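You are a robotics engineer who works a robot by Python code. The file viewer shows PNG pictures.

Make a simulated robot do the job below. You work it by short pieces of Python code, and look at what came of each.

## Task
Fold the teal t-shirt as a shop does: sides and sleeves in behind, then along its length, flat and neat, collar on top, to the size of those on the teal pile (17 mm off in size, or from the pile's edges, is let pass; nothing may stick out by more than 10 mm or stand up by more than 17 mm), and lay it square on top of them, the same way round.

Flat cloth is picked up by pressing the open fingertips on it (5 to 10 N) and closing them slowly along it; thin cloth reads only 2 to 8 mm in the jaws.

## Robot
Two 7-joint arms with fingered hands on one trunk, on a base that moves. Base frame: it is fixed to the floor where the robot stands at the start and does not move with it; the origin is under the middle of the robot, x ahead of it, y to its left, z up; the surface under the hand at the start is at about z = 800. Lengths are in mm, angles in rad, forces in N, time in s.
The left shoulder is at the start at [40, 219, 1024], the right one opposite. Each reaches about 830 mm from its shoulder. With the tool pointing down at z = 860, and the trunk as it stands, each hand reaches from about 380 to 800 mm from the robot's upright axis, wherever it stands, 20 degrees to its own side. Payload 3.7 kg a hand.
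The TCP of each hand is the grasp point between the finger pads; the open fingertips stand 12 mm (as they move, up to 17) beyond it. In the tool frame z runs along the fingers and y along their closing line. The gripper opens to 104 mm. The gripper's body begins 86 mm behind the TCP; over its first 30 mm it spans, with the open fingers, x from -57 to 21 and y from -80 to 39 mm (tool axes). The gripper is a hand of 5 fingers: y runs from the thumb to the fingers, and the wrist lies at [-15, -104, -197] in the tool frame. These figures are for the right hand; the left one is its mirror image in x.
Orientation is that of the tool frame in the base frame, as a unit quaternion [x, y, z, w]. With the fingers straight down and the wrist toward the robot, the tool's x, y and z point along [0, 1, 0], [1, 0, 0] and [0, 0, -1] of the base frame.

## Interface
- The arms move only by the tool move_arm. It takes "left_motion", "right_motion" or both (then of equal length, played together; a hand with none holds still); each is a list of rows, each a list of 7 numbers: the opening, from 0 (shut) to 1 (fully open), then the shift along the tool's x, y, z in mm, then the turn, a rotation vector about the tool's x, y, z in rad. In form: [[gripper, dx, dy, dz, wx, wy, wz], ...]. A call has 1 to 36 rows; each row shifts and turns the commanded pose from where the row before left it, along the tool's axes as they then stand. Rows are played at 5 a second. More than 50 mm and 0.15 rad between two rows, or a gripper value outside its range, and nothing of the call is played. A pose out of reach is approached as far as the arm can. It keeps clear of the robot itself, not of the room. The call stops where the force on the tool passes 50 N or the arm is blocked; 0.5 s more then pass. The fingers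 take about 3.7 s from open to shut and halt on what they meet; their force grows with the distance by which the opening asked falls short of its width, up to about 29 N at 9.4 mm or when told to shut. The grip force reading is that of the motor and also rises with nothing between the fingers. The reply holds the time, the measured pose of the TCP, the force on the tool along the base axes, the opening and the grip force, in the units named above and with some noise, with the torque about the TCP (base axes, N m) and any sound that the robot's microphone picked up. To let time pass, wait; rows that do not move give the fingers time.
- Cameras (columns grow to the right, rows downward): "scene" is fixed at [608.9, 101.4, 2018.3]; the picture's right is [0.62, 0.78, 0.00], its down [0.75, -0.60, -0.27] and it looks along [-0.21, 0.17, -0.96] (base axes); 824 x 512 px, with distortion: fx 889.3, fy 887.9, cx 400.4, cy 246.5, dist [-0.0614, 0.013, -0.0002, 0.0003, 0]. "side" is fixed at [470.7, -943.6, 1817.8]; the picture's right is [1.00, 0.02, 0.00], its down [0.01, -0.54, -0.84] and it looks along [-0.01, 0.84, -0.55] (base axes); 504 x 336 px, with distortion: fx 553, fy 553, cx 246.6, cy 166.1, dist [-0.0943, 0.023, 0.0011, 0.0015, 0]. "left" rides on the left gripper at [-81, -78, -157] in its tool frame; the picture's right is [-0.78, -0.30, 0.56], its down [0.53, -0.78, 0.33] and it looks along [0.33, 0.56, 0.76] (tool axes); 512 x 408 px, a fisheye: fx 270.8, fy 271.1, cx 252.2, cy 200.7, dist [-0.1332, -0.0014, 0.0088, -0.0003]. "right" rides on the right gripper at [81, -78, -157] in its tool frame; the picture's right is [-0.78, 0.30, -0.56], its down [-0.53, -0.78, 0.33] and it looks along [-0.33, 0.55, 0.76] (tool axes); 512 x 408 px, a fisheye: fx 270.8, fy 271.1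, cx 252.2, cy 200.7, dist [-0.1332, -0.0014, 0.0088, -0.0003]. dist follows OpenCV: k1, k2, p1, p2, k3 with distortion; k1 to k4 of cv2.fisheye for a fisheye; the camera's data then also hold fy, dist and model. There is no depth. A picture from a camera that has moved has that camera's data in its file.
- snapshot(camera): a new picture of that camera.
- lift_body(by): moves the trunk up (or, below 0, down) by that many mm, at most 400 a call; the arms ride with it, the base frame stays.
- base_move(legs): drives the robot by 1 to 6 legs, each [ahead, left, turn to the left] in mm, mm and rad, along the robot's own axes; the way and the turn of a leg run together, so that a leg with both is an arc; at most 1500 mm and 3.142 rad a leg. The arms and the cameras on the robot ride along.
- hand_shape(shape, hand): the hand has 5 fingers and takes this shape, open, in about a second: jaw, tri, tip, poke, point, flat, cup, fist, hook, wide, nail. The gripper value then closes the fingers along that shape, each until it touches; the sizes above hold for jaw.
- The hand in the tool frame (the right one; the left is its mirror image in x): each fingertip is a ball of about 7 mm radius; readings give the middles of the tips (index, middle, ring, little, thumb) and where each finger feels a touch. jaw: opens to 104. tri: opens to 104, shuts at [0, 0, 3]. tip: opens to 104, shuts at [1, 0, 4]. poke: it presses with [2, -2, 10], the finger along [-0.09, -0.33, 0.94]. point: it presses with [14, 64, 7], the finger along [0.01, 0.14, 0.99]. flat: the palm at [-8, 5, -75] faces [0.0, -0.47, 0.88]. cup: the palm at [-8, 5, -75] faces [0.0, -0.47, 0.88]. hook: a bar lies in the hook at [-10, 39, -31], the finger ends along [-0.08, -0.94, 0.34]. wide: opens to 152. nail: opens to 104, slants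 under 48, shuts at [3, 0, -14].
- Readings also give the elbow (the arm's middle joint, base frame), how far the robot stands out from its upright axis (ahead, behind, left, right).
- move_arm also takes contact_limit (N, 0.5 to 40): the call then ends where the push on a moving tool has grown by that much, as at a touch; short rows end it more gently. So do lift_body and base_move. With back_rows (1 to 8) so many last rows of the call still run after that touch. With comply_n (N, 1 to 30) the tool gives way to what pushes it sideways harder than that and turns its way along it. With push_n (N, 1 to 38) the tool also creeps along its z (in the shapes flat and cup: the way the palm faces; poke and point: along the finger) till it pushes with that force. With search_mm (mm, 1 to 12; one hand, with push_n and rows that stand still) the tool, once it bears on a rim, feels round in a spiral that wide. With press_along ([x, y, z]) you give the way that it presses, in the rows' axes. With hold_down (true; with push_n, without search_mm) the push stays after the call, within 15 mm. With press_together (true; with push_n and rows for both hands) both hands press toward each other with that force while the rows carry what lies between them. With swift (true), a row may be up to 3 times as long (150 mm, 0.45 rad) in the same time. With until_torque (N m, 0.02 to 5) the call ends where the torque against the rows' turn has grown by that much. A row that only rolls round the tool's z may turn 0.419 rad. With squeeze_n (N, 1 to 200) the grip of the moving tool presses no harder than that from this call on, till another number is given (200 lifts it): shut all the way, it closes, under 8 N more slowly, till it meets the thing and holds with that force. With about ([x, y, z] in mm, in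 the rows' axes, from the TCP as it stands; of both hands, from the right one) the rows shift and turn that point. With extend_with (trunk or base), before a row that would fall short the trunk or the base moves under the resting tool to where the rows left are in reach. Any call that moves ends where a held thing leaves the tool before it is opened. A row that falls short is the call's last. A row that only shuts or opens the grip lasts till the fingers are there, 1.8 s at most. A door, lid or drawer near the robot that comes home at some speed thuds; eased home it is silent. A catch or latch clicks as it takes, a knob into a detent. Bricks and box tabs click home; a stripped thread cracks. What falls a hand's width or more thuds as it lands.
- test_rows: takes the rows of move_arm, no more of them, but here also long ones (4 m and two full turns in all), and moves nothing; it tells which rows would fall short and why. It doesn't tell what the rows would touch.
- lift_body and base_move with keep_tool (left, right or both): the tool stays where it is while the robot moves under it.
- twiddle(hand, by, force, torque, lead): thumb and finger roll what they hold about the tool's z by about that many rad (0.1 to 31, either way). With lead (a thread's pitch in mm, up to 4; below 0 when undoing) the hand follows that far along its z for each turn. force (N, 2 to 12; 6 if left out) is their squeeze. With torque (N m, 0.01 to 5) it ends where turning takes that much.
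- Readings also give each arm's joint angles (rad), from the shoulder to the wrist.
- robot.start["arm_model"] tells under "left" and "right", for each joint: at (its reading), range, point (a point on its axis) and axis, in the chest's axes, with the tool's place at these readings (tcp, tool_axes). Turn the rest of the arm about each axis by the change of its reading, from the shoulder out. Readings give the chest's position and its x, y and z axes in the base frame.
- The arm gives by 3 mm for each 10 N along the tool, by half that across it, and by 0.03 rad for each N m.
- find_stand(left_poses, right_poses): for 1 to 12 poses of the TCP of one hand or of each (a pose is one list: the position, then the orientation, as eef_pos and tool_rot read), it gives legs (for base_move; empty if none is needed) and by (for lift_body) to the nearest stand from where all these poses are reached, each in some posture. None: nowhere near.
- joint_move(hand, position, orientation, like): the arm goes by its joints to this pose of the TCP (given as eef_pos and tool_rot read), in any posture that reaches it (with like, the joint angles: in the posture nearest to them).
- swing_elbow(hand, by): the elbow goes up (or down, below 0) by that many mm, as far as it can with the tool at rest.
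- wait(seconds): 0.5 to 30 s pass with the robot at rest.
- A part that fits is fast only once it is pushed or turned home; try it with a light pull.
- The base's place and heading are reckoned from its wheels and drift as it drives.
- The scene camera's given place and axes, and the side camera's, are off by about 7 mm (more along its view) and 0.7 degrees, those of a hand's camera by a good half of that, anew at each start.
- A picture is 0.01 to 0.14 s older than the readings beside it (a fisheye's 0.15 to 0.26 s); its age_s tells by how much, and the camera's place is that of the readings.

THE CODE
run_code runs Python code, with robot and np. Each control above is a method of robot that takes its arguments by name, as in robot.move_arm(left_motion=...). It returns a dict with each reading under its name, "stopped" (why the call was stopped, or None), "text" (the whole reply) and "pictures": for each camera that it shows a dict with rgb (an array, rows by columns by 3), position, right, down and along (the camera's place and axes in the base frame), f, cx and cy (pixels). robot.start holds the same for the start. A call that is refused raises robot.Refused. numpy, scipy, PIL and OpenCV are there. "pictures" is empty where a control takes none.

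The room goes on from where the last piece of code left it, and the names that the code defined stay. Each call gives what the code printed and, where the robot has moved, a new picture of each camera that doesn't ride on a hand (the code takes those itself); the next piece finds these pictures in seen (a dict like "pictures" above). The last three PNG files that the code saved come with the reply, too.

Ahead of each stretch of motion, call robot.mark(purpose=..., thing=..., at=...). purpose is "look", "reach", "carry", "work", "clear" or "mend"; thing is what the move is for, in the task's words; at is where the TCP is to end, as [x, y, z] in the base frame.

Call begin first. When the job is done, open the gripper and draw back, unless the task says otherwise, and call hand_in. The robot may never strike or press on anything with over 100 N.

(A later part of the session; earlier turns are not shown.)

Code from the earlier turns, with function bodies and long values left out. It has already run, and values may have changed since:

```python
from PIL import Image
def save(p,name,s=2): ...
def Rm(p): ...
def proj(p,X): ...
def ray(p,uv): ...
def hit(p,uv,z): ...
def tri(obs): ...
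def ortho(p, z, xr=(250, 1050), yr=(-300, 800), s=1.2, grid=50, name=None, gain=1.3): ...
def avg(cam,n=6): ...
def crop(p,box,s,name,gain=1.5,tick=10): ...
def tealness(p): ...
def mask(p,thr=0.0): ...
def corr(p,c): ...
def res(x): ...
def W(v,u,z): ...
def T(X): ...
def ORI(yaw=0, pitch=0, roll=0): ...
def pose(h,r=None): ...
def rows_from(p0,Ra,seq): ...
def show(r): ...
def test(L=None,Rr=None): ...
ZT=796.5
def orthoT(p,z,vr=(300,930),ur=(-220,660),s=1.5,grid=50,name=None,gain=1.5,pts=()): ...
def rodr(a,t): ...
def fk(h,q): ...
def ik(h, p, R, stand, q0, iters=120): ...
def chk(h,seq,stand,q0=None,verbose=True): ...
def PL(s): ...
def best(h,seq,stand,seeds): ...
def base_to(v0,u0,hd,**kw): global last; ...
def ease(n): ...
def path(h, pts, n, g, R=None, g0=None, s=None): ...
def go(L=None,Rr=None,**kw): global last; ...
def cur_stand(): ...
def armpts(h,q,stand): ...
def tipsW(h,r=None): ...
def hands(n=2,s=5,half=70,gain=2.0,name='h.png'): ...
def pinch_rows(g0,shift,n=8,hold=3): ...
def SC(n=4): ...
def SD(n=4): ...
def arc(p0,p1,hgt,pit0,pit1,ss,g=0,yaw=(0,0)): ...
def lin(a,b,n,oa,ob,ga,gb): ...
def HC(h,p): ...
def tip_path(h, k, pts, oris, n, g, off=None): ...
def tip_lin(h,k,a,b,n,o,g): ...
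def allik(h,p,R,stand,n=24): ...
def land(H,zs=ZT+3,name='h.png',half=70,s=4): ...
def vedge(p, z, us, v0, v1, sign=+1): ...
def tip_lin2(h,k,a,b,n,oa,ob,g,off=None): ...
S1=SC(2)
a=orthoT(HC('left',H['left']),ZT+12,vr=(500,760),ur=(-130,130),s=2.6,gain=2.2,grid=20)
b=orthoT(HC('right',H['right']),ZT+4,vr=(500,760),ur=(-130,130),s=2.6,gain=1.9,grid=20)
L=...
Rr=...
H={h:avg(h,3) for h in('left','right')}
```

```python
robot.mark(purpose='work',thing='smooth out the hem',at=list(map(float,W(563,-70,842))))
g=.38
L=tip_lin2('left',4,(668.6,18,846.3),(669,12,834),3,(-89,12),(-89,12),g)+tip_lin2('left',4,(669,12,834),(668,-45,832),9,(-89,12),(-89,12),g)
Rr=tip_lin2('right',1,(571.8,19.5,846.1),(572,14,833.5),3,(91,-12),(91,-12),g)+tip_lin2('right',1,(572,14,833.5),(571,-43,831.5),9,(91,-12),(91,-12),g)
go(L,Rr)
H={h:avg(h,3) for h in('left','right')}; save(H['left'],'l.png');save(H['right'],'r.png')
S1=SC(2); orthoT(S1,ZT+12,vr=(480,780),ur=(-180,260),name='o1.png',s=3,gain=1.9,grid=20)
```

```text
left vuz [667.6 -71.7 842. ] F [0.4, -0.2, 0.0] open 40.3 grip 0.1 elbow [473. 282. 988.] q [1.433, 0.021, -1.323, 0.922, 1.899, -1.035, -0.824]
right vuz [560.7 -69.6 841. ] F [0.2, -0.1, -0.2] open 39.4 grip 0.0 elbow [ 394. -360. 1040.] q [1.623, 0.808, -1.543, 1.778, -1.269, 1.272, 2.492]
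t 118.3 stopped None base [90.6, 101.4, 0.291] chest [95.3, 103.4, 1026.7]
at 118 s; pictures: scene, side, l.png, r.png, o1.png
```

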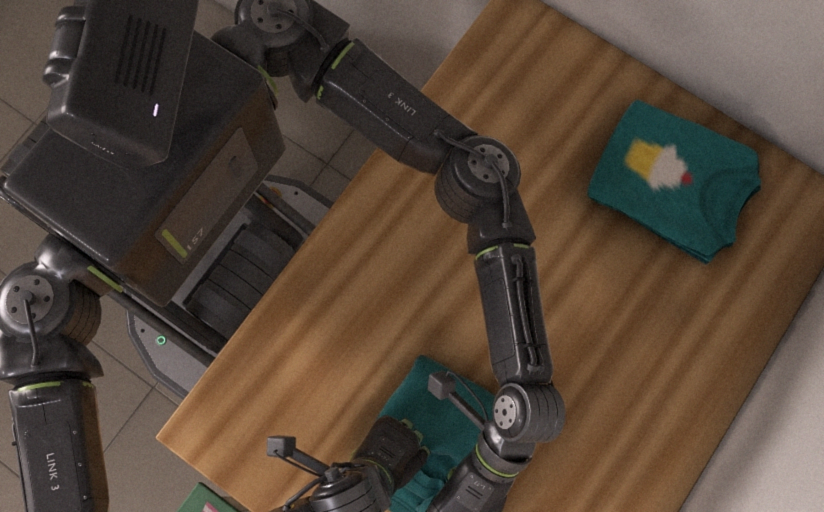

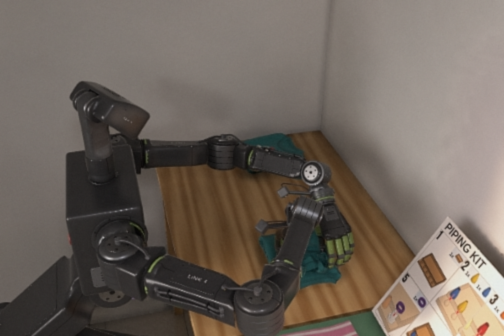

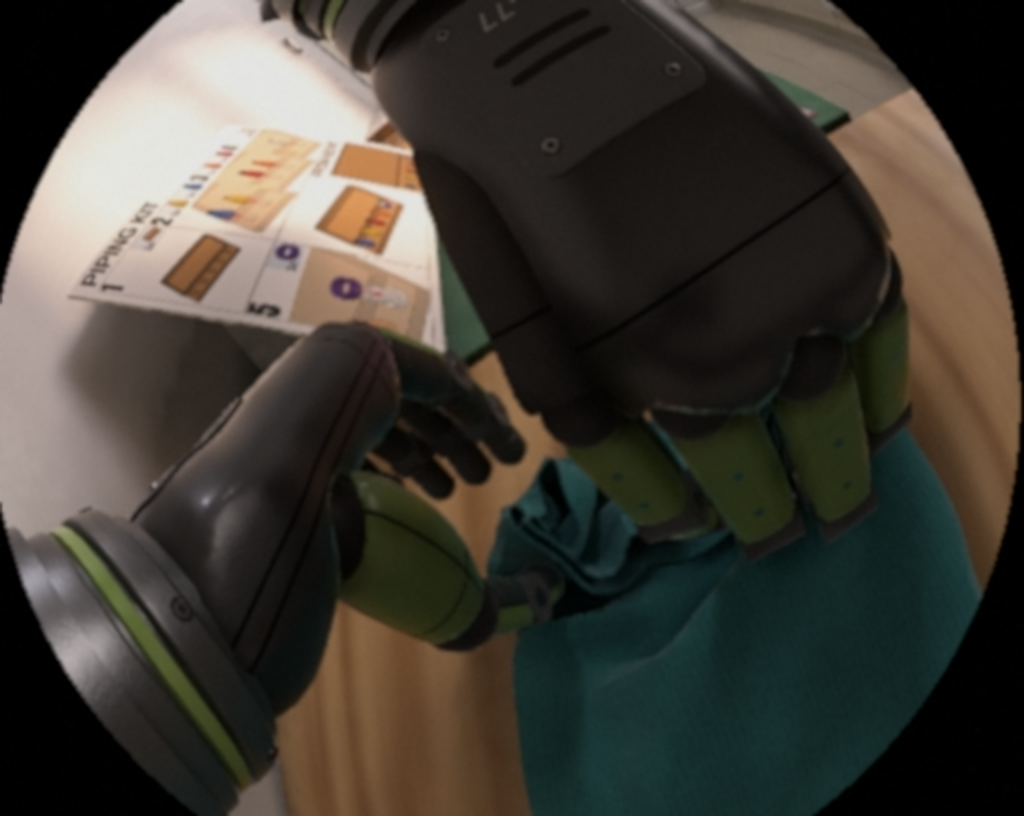

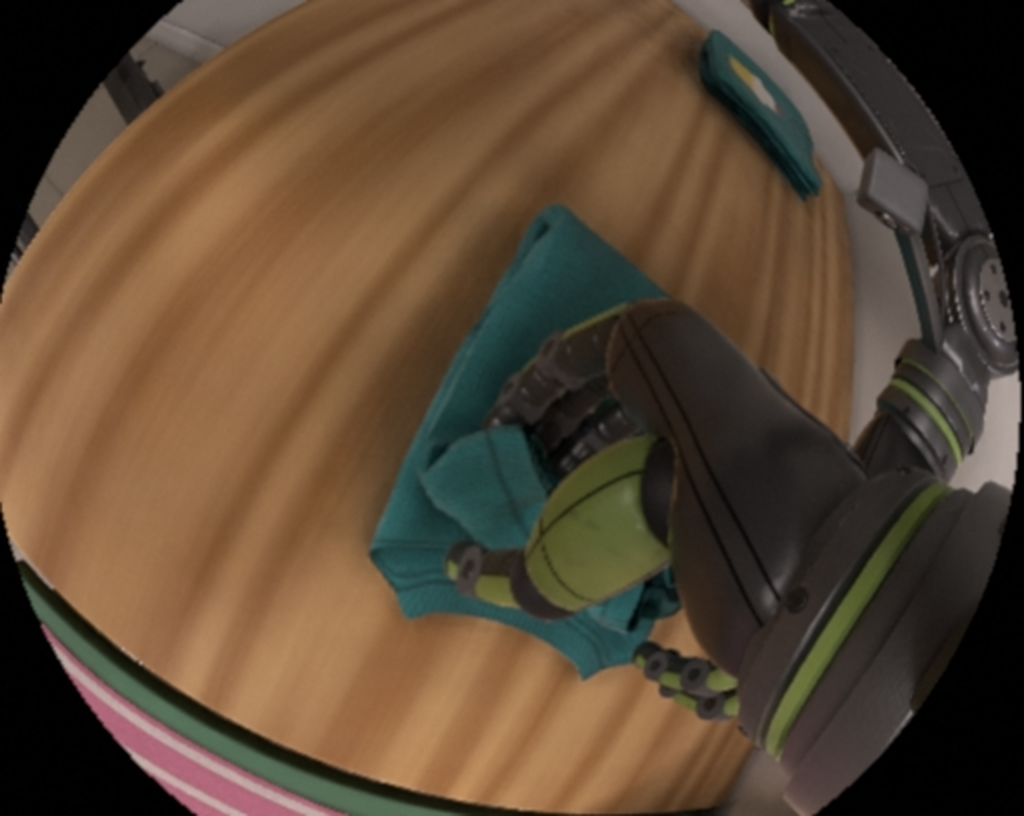

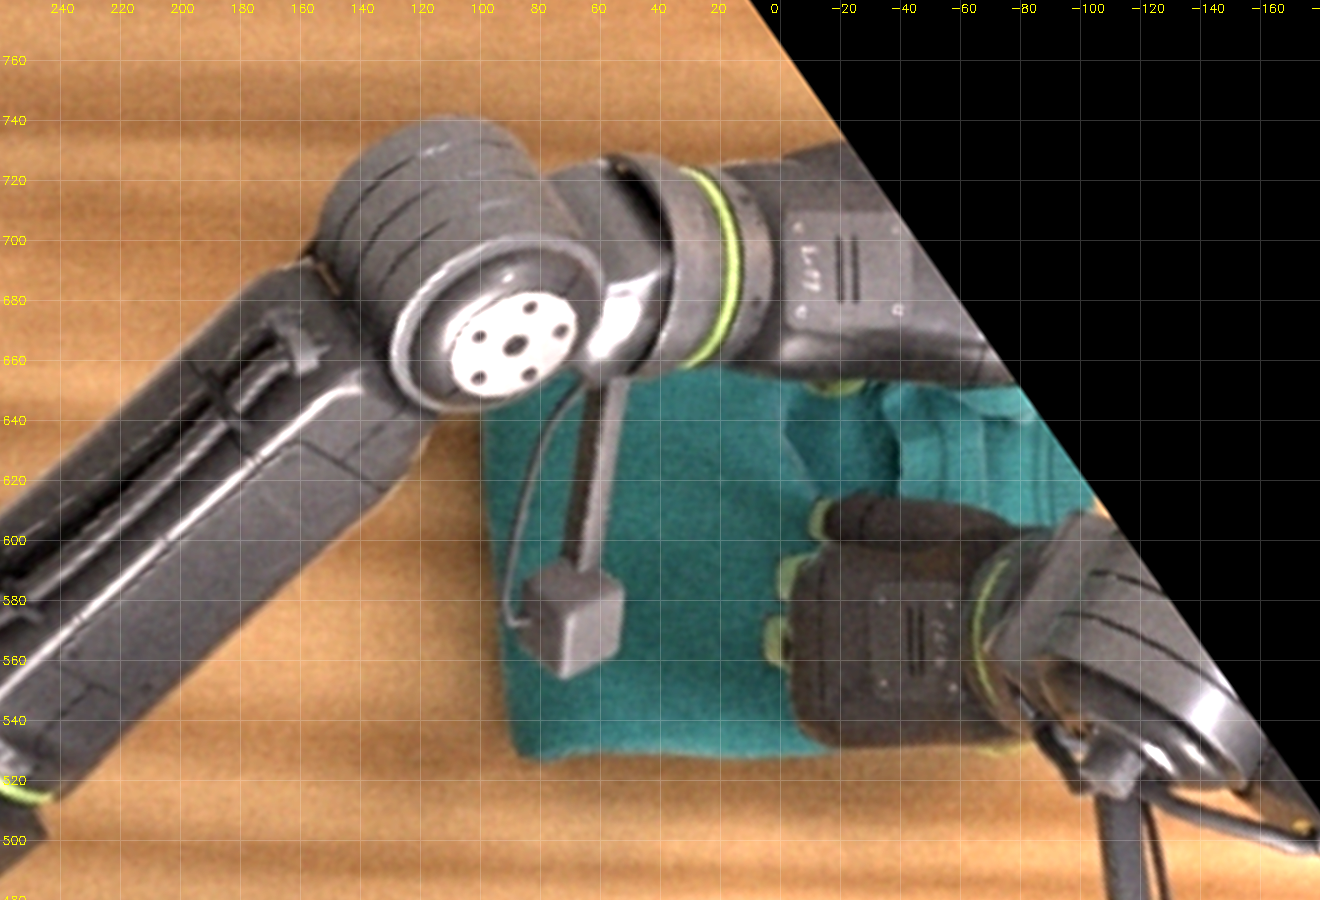

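```python
a=orthoT(HC('left',H['left']),ZT+28,vr=(500,760),ur=(-150,110),s=2.6,gain=2.4,grid=20); b=orthoT(HC('right',H['right']),ZT+4,vr=(500,760),ur=(-150,110),s=2.6,gain=1.9,grid=20)
Image.fromarray(np.hstack([a,b])).save('o1.png')
crop(H['left'],(220,200,400,350),6,'l.png',2.8); crop(H['right'],(170,180,350,350),6,'r.png',2.0)
```

```text
at 118 s; pictures: o1.png, l.png, r.png
```

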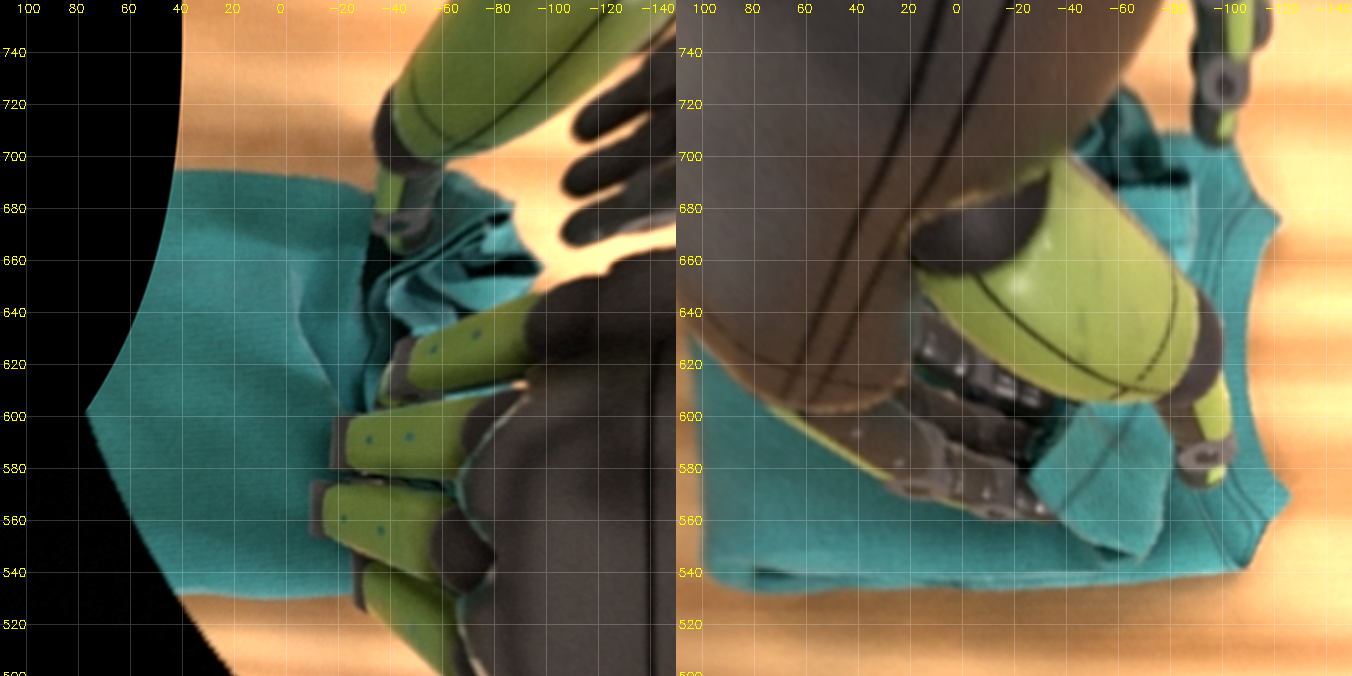

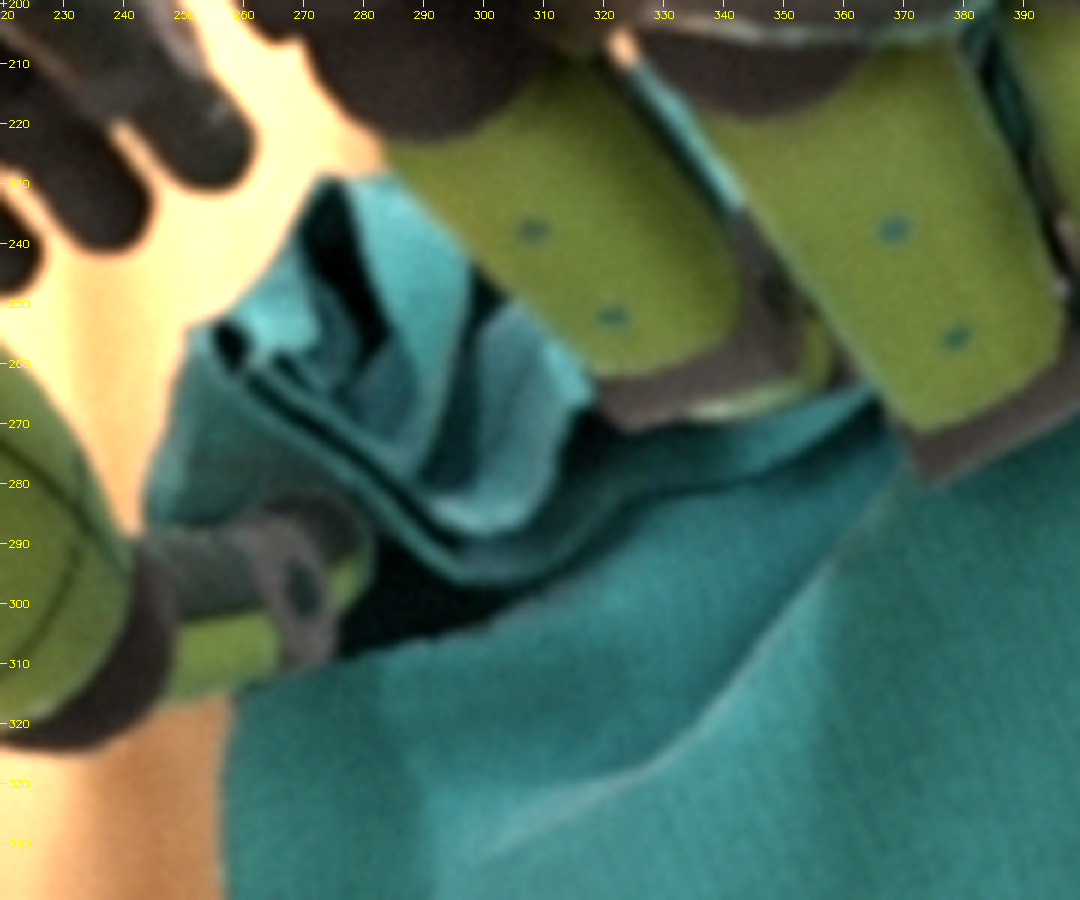

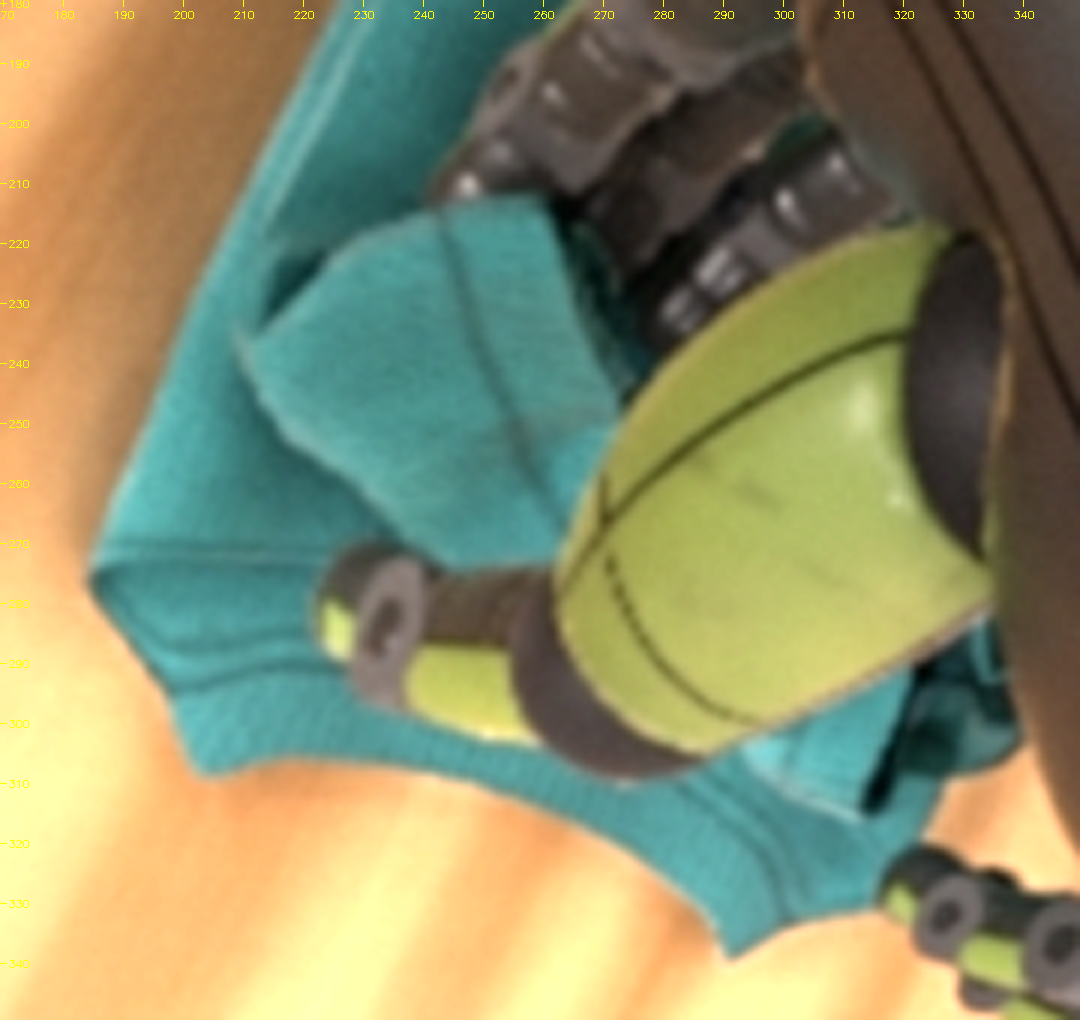

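```python
L=tip_path('left',4,[(668,-58,842),(667,-78,843),(666,-97,833),(665,-112,824)],[(-89,12)]*5,13,g)
Rr=tip_path('right',1,[(571,-57,842),(570,-77,843),(569,-96,833),(568,-111,824)],[(91,-12)]*5,13,g)
test(L,Rr)
go(L,Rr)
H={h:avg(h,3) for h in('left','right')}; save(H['left'],'l.png');save(H['right'],'r.png')
S1=SC(2); orthoT(S1,ZT+12,vr=(480,780),ur=(-180,260),name='o1.png',s=3,gain=1.9,grid=20)
```

```text
every row is in reach
left fingertips at the last pose, as now bent (base frame): [[678.0, 26.0, 835.0], [694.0, 31.0, 835.0], [711.0, 36.0, 838.0], [725.0, 41.0, 851.0], [669.0, 79.0, 824.0]]
right fingertips at the last pose, as now bent (base frame): [[560.0, 47.0, 825.0], [576.0, 53.0, 825.0], [591.0, 59.0, 829.0], [605.0, 68.0, 840.0], [582.0, -1.0, 838.0]]
left vuz [ 663.  -140.   832.9] F [0.4, -0.2, -0.1] open 40.3 grip 0.0 elbow [ 463.  209. 1005.] q [1.501, -0.209, -1.466, 0.637, 2.077, -0.979, -0.92]
right vuz [ 557.5 -137.4  834.6] F [0.0, 0.0, -0.1] open 39.4 grip 0.1 elbow [ 357. -394. 1032.] q [1.604, 0.967, -1.527, 1.773, -1.23, 1.333, 2.335]
t 121.4 stopped None base [90.6, 101.4, 0.291] chest [95.2, 102.6, 1023.5]
at 121 s; pictures: scene, side, l.png, r.png, o1.png
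```

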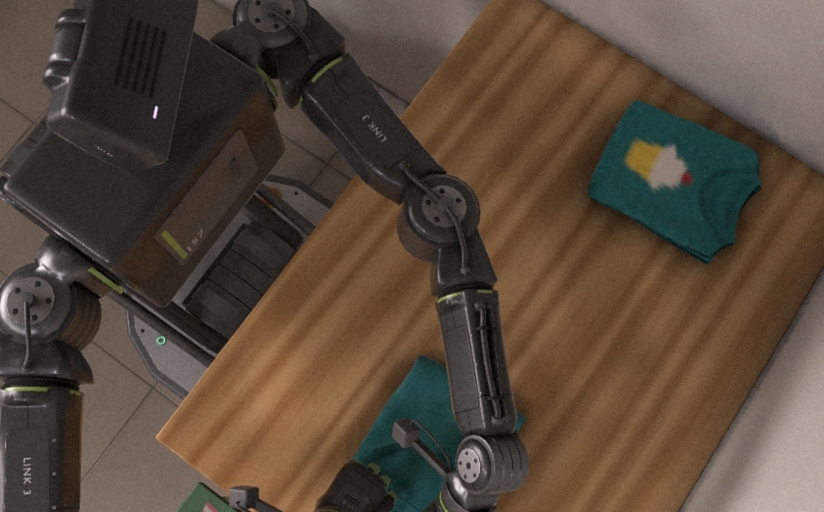

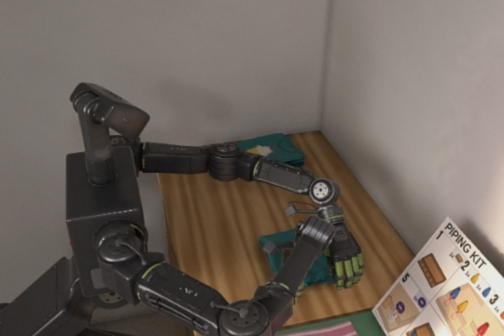

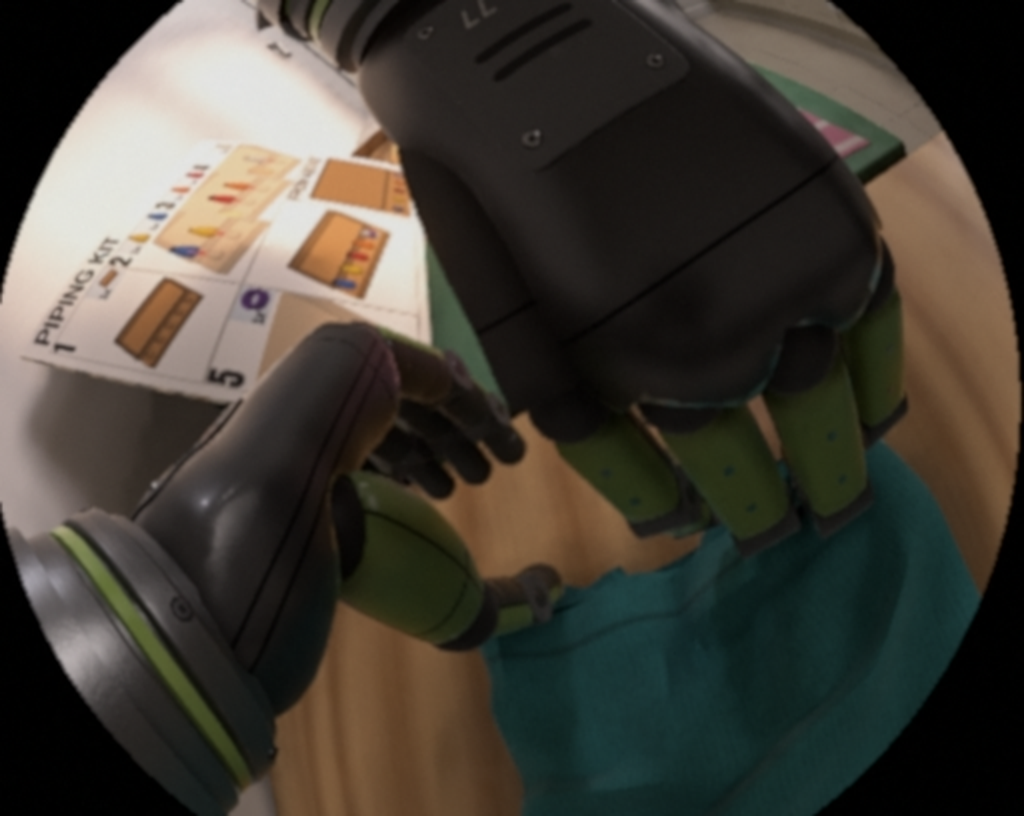

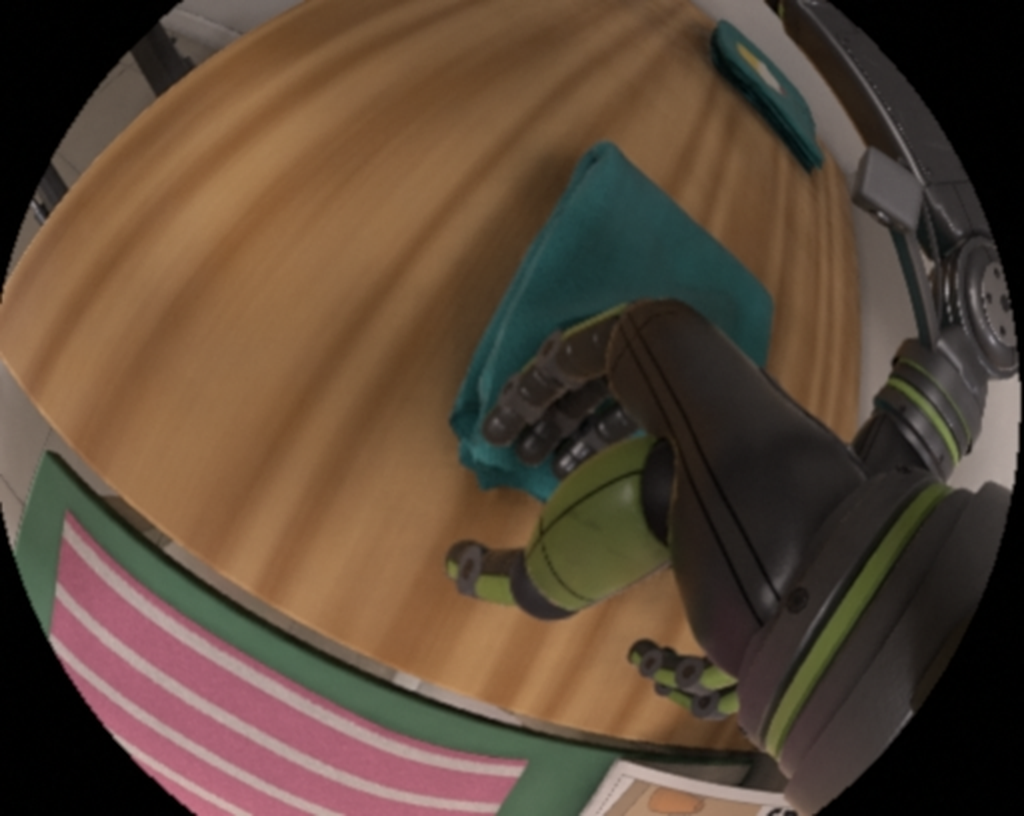

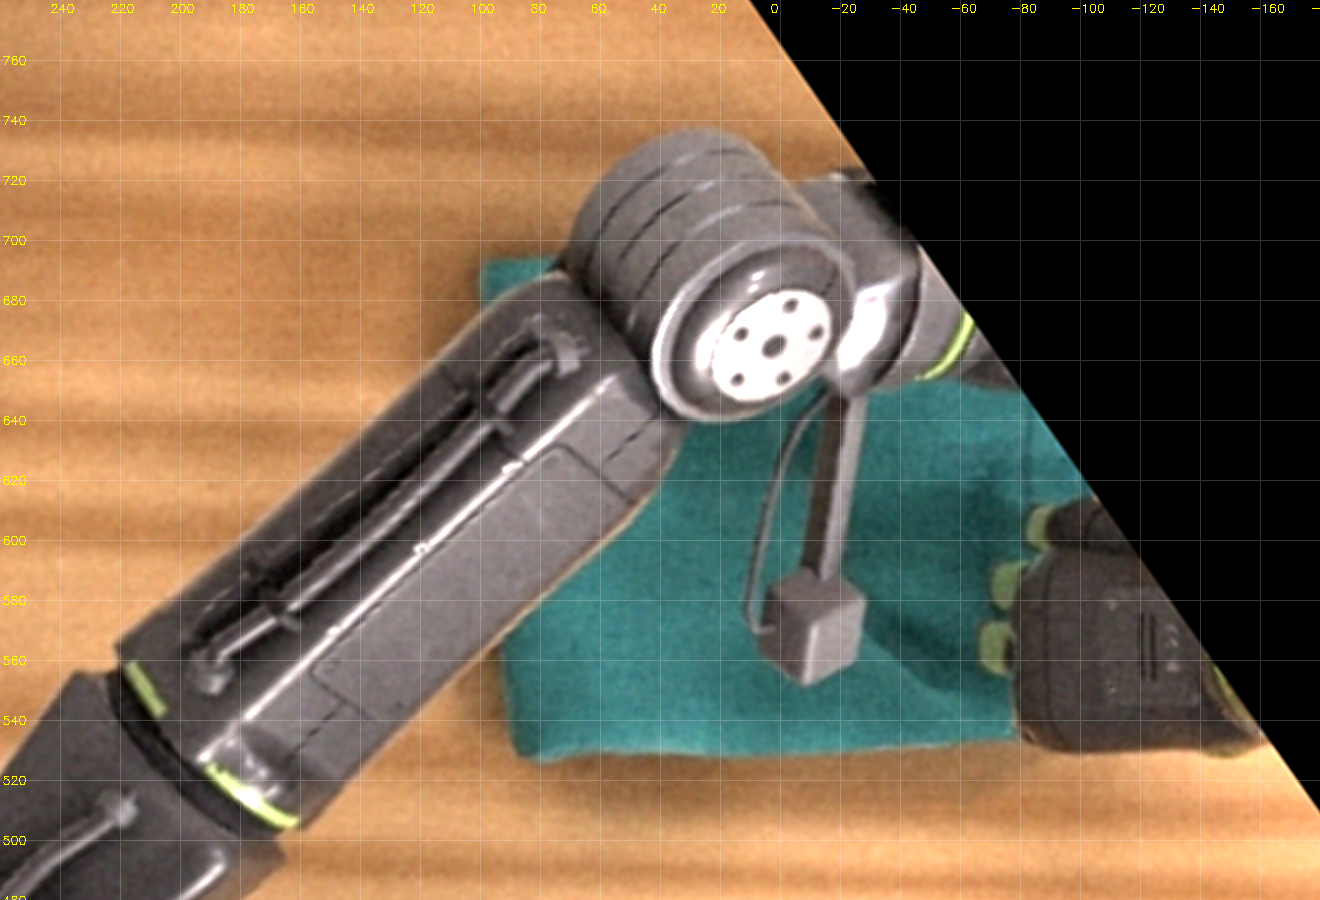

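```python
dpath=[(W(610,150,900),ORI(0,0)),(W(611,110,880),ORI(50,-10)),(W(611,80,850),ORI(93,-15)),(W(611,70,818),ORI(93,-25)),(W(611,40,930),ORI(93,-15)),(W(611,60,1050),ORI(90,0)),
 (W(700,280,1075),ORI(45,10)),(W(810,520,1070),ORI(8,20)),(W(800,516,1035),ORI(8,25)),(W(700,502,990),ORI(8,35)),(W(630,493,900),ORI(8,42)),(W(600,489,855),ORI(8,45)),(W(540,481,855),ORI(8,45))]
for st_ in [(80,0,0,1023),(80,0,0,1090),(100,20,0,1090)]:
    print(st_); chk('left',dpath,st_,q0=[1.45,0.8,-1.28,1.7,1.05,-1.3,0.85])
```

```text
(80, 0, 0, 1023)
left [610. 150. 900.] err 0.0 0.0 elb [ 369.  413. 1021.] q [ 1.53  0.73 -1.28  1.86  1.04 -1.53  1.07]
left [611. 110. 880.] err 0.0 0.0 elb [ 420.  320. 1029.] q [ 1.57  0.39 -1.35  1.54  1.11 -1.97  1.88]
left [611.  80. 850.] err 0.0 0.0 elb [ 432.  270. 1051.] q [ 1.66  0.23 -1.56  1.26  1.45 -1.96  2.61]
left [611.  70. 818.] err 0.0 0.0 elb [ 427.  297. 1025.] q [ 1.57  0.32 -1.51  1.34  1.46 -1.81  2.63]
left [611.  40. 930.] err 0.1 0.0 elb [ 422.  222. 1121.] q [ 1.89  0.08 -1.69  1.08  1.69 -1.97  2.56]
left [ 611.   60. 1050.] err 0.1 0.0 elb [ 355.  119. 1214.] q [ 2.3  -0.27 -2.49  0.69  2.27 -1.97  2.06]
left [ 700.  280. 1075.] err 0.0 0.0 elb [ 320.  303. 1255.] q [ 2.48  0.31 -2.52  1.21  1.75 -1.26  1.37]
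left [ 810.  520. 1070.] err 21.5 0.023 elb [ 367.  389. 1125.] q [ 1.93  0.52 -1.98  0.07  2.19 -0.91 -0.41]
left [ 800.  516. 1035.] err 9.6 0.02 elb [ 391.  364. 1101.] q [ 1.87  0.54 -1.94  0.07  2.23 -0.82 -0.47]
left [700. 502. 990.] err 98.0 0.216 elb [ 372.  401. 1082.] q [ 1.81  0.68 -1.83  0.07  2.45 -0.9  -0.78]
left [630. 493. 900.] err 150.9 0.337 elb [ 343.  442. 1001.] q [ 1.46  0.85 -1.45  0.07  2.82 -0.97 -1.35]
left [600. 489. 855.] err 161.4 0.367 elb [320. 451. 947.] q [ 1.14  0.88 -0.87  0.07  2.78 -1.07 -1.68]
left [540. 481. 855.] err 184.4 0.447 elb [289. 471. 936.] q [ 1.01  0.97 -0.7   0.07  2.75 -1.26 -1.72]
(80, 0, 0, 1090)
left [610. 150. 900.] err 0.0 0.0 elb [ 363.  418. 1057.] q [ 1.41  0.75 -1.35  1.89  0.92 -1.43  1.13]
left [611. 110. 880.] err 0.1 0.0 elb [ 416.  320. 1042.] q [ 1.39  0.39 -1.31  1.57  0.95 -1.93  1.88]
left [611.  80. 850.] err 0.0 0.0 elb [ 431.  270. 1055.] q [ 1.45  0.23 -1.45  1.27  1.24 -1.96  2.61]
left [611.  70. 818.] err 0.0 0.0 elb [ 422.  293. 1030.] q [ 1.36  0.31 -1.4   1.33  1.24 -1.8   2.61]
left [611.  40. 930.] err 0.1 0.0 elb [ 435.  232. 1129.] q [ 1.69  0.11 -1.57  1.15  1.49 -1.97  2.63]
left [ 611.   60. 1050.] err 0.0 0.0 elb [ 387.  162. 1253.] q [ 2.15 -0.12 -2.14  0.91  1.95 -1.97  2.32]
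left [ 700.  280. 1075.] err 0.0 0.0 elb [ 344.  348. 1274.] q [ 2.3   0.48 -2.27  1.36  1.43 -1.36  1.54]
left [ 810.  520. 1070.] err 2.9 0.006 elb [ 390.  369. 1157.] q [ 1.83  0.56 -1.82  0.13  2.06 -0.82 -0.41]
left [ 800.  516. 1035.] err 0.0 0.0 elb [ 336.  441. 1154.] q [ 1.89  0.84 -1.99  0.72  1.88 -0.53 -0.04]
left [700. 502. 990.] err 0.0 0.0 elb [ 211.  519. 1126.] q [ 2.04  1.31 -2.16  1.53  0.71 -0.36  1.05]
left [630. 493. 900.] err 0.0 0.0 elb [ 153.  533. 1085.] q [ 1.59  1.52 -1.97  1.78 -0.44 -0.43  2.05]
left [600. 489. 855.] err 0.0 0.0 elb [ 147.  533. 1079.] q [ 1.46  1.54 -2.04  1.81 -0.84 -0.6   2.41]
left [540. 481. 855.] err 0.1 0.001 elb [  93.  534. 1085.] q [ 1.44  1.71 -2.07  1.99 -0.92 -0.64  2.4 ]
(100, 20, 0, 1090)
left [610. 150. 900.] err 0.0 0.0 elb [ 389.  431. 1056.] q [ 1.41  0.72 -1.35  1.96  0.9  -1.49  1.21]
left [611. 110. 880.] err 0.1 0.0 elb [ 439.  332. 1042.] q [ 1.39  0.36 -1.33  1.62  0.97 -1.97  1.97]
left [611.  80. 850.] err 0.0 0.0 elb [ 452.  284. 1060.] q [ 1.46  0.21 -1.49  1.33  1.3  -1.96  2.71]
left [611.  70. 818.] err 0.0 0.0 elb [ 444.  308. 1034.] q [ 1.38  0.29 -1.44  1.4   1.29 -1.8   2.7 ]
left [611.  40. 930.] err 0.1 0.0 elb [ 454.  245. 1132.] q [ 1.7   0.09 -1.58  1.21  1.54 -1.97  2.71]
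left [ 611.   60. 1050.] err 0.0 0.0 elb [ 401.  174. 1261.] q [ 2.18 -0.14 -2.13  0.97  2.01 -1.97  2.39]
left [ 700.  280. 1075.] err 0.0 0.0 elb [ 357.  366. 1283.] q [ 2.34  0.47 -2.27  1.46  1.45 -1.39  1.62]
left [ 810.  520. 1070.] err 0.1 0.0 elb [ 360.  448. 1178.] q [ 1.98  0.78 -2.04  0.68  1.9  -0.7  -0.02]
left [ 800.  516. 1035.] err 0.1 0.0 elb [ 330.  478. 1172.] q [ 2.03  0.92 -2.17  0.97  1.71 -0.47  0.24]
left [700. 502. 990.] err 0.0 0.0 elb [ 215.  544. 1124.] q [ 2.13  1.36 -2.23  1.66  0.61 -0.43  1.15]
left [630. 493. 900.] err 0.1 0.0 elb [ 158.  554. 1084.] q [ 1.82  1.57 -2.21  1.9  -0.41 -0.5   1.99]
left [600. 489. 855.] err 0.0 0.0 elb [ 154.  554. 1080.] q [ 1.72  1.58 -2.33  1.92 -0.8  -0.66  2.34]
left [540. 481. 855.] err 0.1 0.001 elb [  88.  550. 1070.] q [ 1.72  1.79 -2.33  2.09 -0.88 -0.64  2.26]
at 121 s; pictures: none, as the robot has not moved
```

```python
robot.mark(purpose='reach',thing='folded edge of the teal t-shirt',at=list(map(float,W(611,85,850))))
last=robot.lift_body(by=65); show(last)
g=.385
L=path('left',[W(660,20,915),W(640,215,905)],17,g,ORI(0,0))
Rr=path('right',[W(480,-190,960)],17,g,ORI(70,0))
test(L,Rr)
go(L,Rr)
base_to(95,15,0); show(last)
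S3=SC(5); D3=SD(5)
a=orthoT(S3,ZT+14,vr=(490,750),ur=(-160,130),s=2.6,gain=1.9,grid=20); b=orthoT(D3,ZT+14,vr=(490,750),ur=(-160,130),s=2.6,gain=1.9,grid=20)
Image.fromarray(np.hstack([a,b])).save('o1.png')
H={h:avg(h,3) for h in('left','right')}; save(H['left'],'l.png');save(H['right'],'r.png')
```

```text
left vuz [ 663.8 -139.8  896.5] F [0.2, -0.2, -0.2] open 40.3 grip 0.0 elbow [ 463.  210. 1070.] q [1.501, -0.206, -1.477, 0.639, 2.087, -0.974, -0.923]
right vuz [ 557.6 -137.8  898.5] F [0.1, 0.0, -0.2] open 39.4 grip 0.1 elbow [ 356. -394. 1100.] q [1.627, 0.967, -1.56, 1.775, -1.218, 1.319, 2.33]
t 122.8 stopped None base [90.7, 101.4, 0.291] chest [95.8, 102.8, 1088.4]
every row is in reach
left fingertips at the last pose, as now bent (base frame): [[579.0, 389.0, 901.0], [575.0, 405.0, 901.0], [570.0, 421.0, 904.0], [568.0, 436.0, 917.0], [525.0, 380.0, 902.0]]
right fingertips at the last pose, as now bent (base frame): [[509.0, -20.0, 957.0], [526.0, -20.0, 957.0], [542.0, -21.0, 961.0], [558.0, -20.0, 973.0], [512.0, -74.0, 958.0]]
left vuz [638.9 215.9 905.4] F [-0.1, -0.3, 0.3] open 41.4 grip 0.2 elbow [ 394.  471. 1205.] q [2.063, 0.642, -2.154, 1.93, 1.164, -0.993, 1.443]
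right vuz [ 479.3 -189.9  960.2] F [0.1, 0.1, -0.4] open 40.0 grip 0.1 elbow [ 220. -457. 1099.] q [1.682, 1.443, -1.443, 2.103, -1.101, 1.211, 2.574]
t 126.5 stopped None base [90.6, 101.4, 0.291] chest [94.3, 103.7, 1089.2]
left vuz [620.1 157.  905.1] F [0.0, -0.4, 0.1] open 41.4 grip 0.0 elbow [ 378.  412. 1205.] q [2.061, 0.637, -2.152, 1.925, 1.173, -0.998, 1.442]
right vuz [ 458.9 -248.   960.4] F [0.1, 0.0, -0.5] open 40.0 grip 0.0 elbow [ 199. -514. 1099.] q [1.681, 1.442, -1.443, 2.103, -1.101, 1.211, 2.574]
t 128.1 stopped None base [95.9, 45.8, 0.287] chest [91.4, 43.4, 1089.1]
at 128 s; pictures: scene, side, o1.png, l.png, r.png
```

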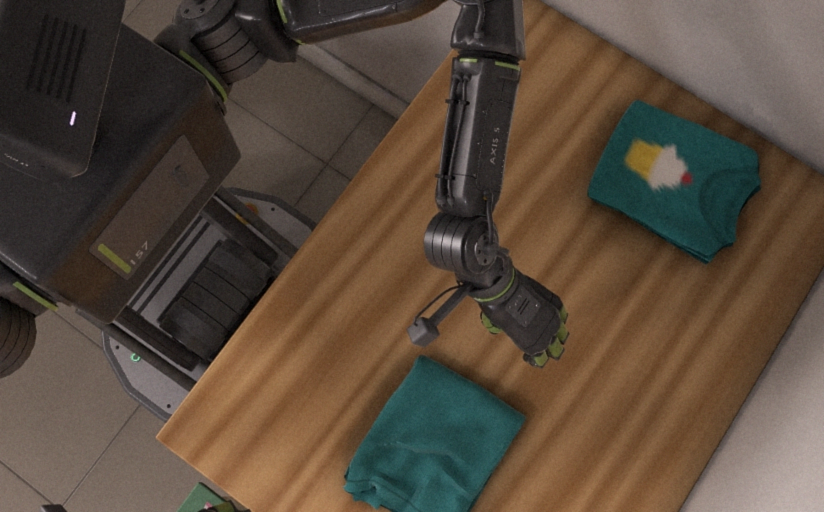

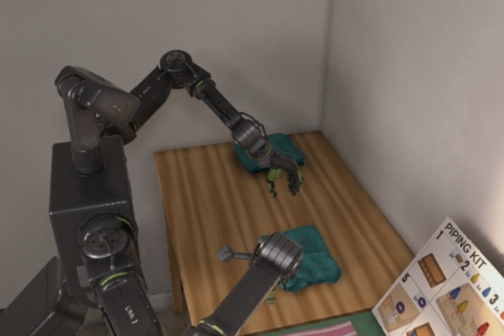

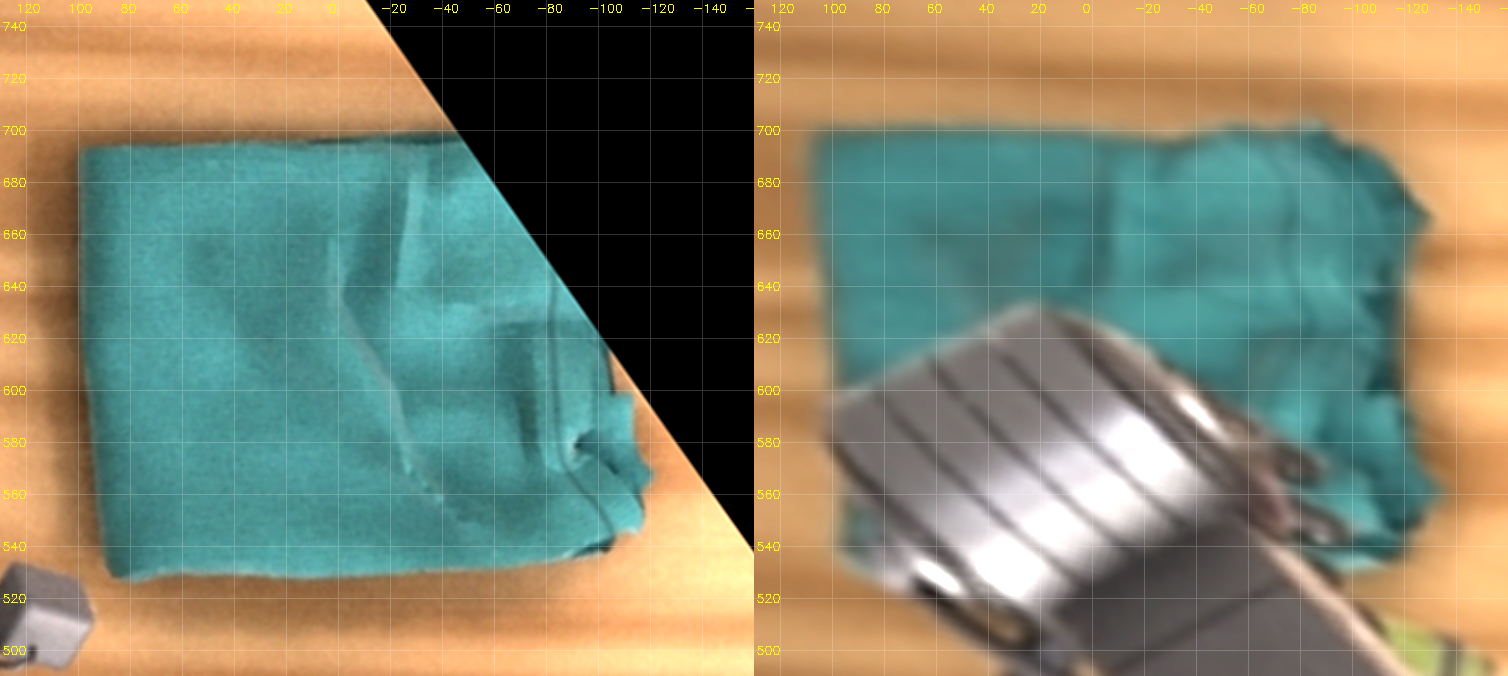

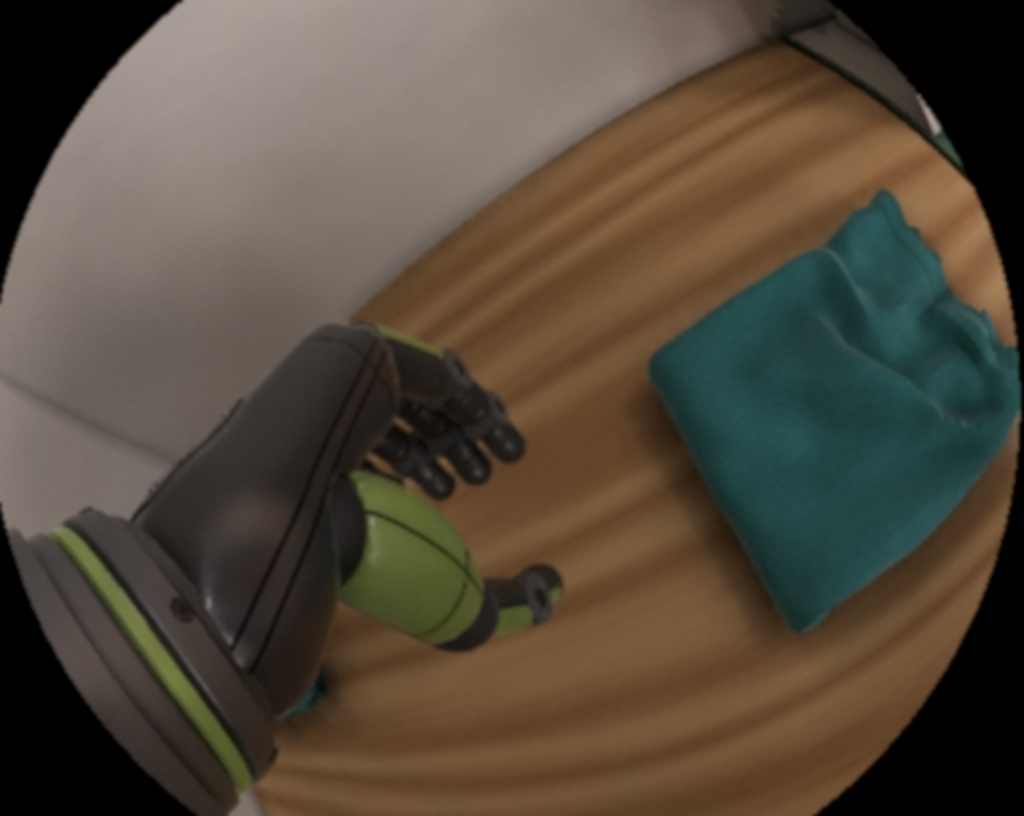

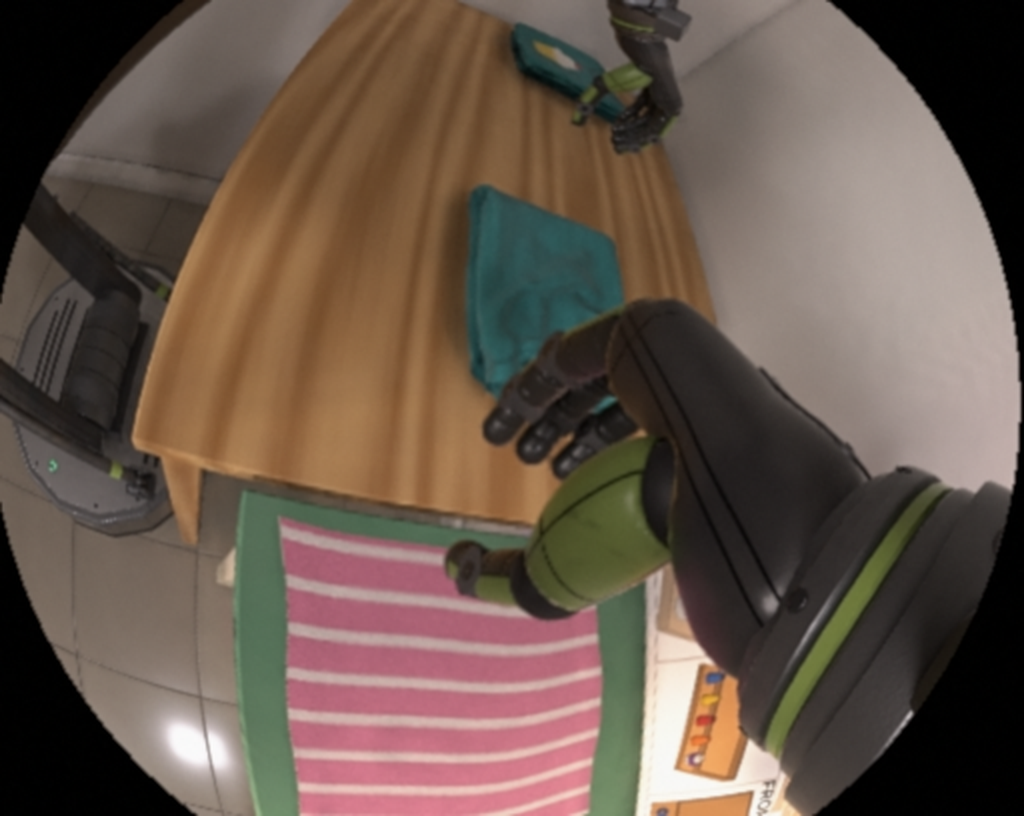

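```python
Rg=ORI(93,-14); off=np.array(last['left_fingertips'][1]); 
pg=W(600,111,836)-Rg.apply(off); print(T(pg), np.round(T(pg+Rg.apply(np.array(last['left_fingertips'])))))
L=path('left',[W(615,110,885),pg],16,g,Rg)
test(L,None)
go(L,None)
H={'left':avg('left',3)}; land(H,zs=ZT+14,s=5); save(H['left'],'l.png')
```

```text
[612.32568915  85.99238935 846.50984284] [[617. 112. 836.]
 [600. 111. 836.]
 [582. 110. 839.]
 [567. 115. 852.]
 [612.  57. 850.]]
every row is in reach
left fingertips at the last pose, as now bent (base frame): [[561.0, 281.0, 836.0], [545.0, 275.0, 836.0], [529.0, 270.0, 839.0], [513.0, 270.0, 851.0], [572.0, 228.0, 850.0]]
Traceback (most recent call last):
  File "code54", line 6, in <module>
    go(L,None)
    ~~^^^^^^^^
  File "code9", line 25, in go
    last=robot.move_arm(**kw); show(last); return last
Refused: row 8 steps farther than a row can; nothing moved
at 128 s; pictures: scene, side
```

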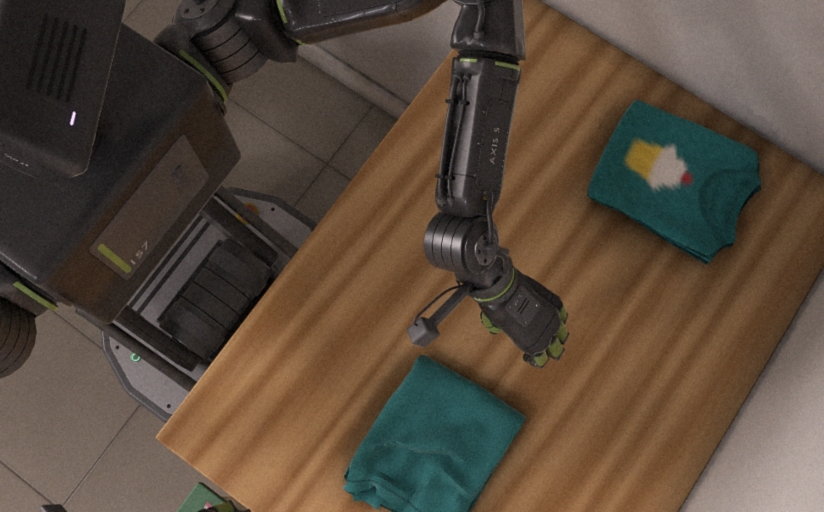

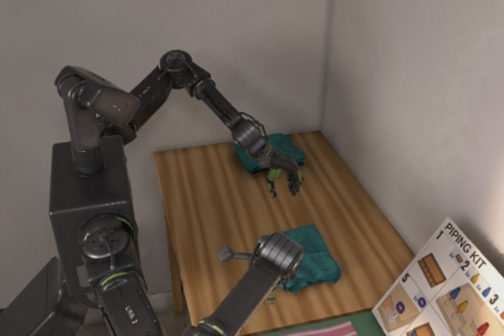

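```python
L=path('left',[W(615,110,885),pg],18,g,Rg)
go(L,None)
H={'left':avg('left',3)}; land(H,zs=ZT+14,s=5); save(H['left'],'l.png')
```

```text
left vuz [612.   86.  847.3] F [0.1, -0.5, 0.1] open 41.4 grip 0.1 elbow [ 448.  269. 1154.] q [1.801, 0.155, -2.016, 1.333, 1.737, -1.607, 2.717]
right vuz [ 459.3 -247.5  960.6] F [0.1, -0.1, -0.3] open 40.0 grip 0.0 elbow [ 199. -513. 1099.] q [1.682, 1.442, -1.443, 2.105, -1.103, 1.211, 2.578]
t 132.0 stopped None base [95.9, 45.9, 0.289] chest [92.2, 43.5, 1089.2]
left [[616.7, 111.5, 836.9], [599.6, 111.0, 836.9], [582.0, 110.1, 840.0], [567.0, 114.5, 852.8], [612.1, 57.4, 850.7]]
at 132 s; pictures: scene, side, h.png, l.png
```

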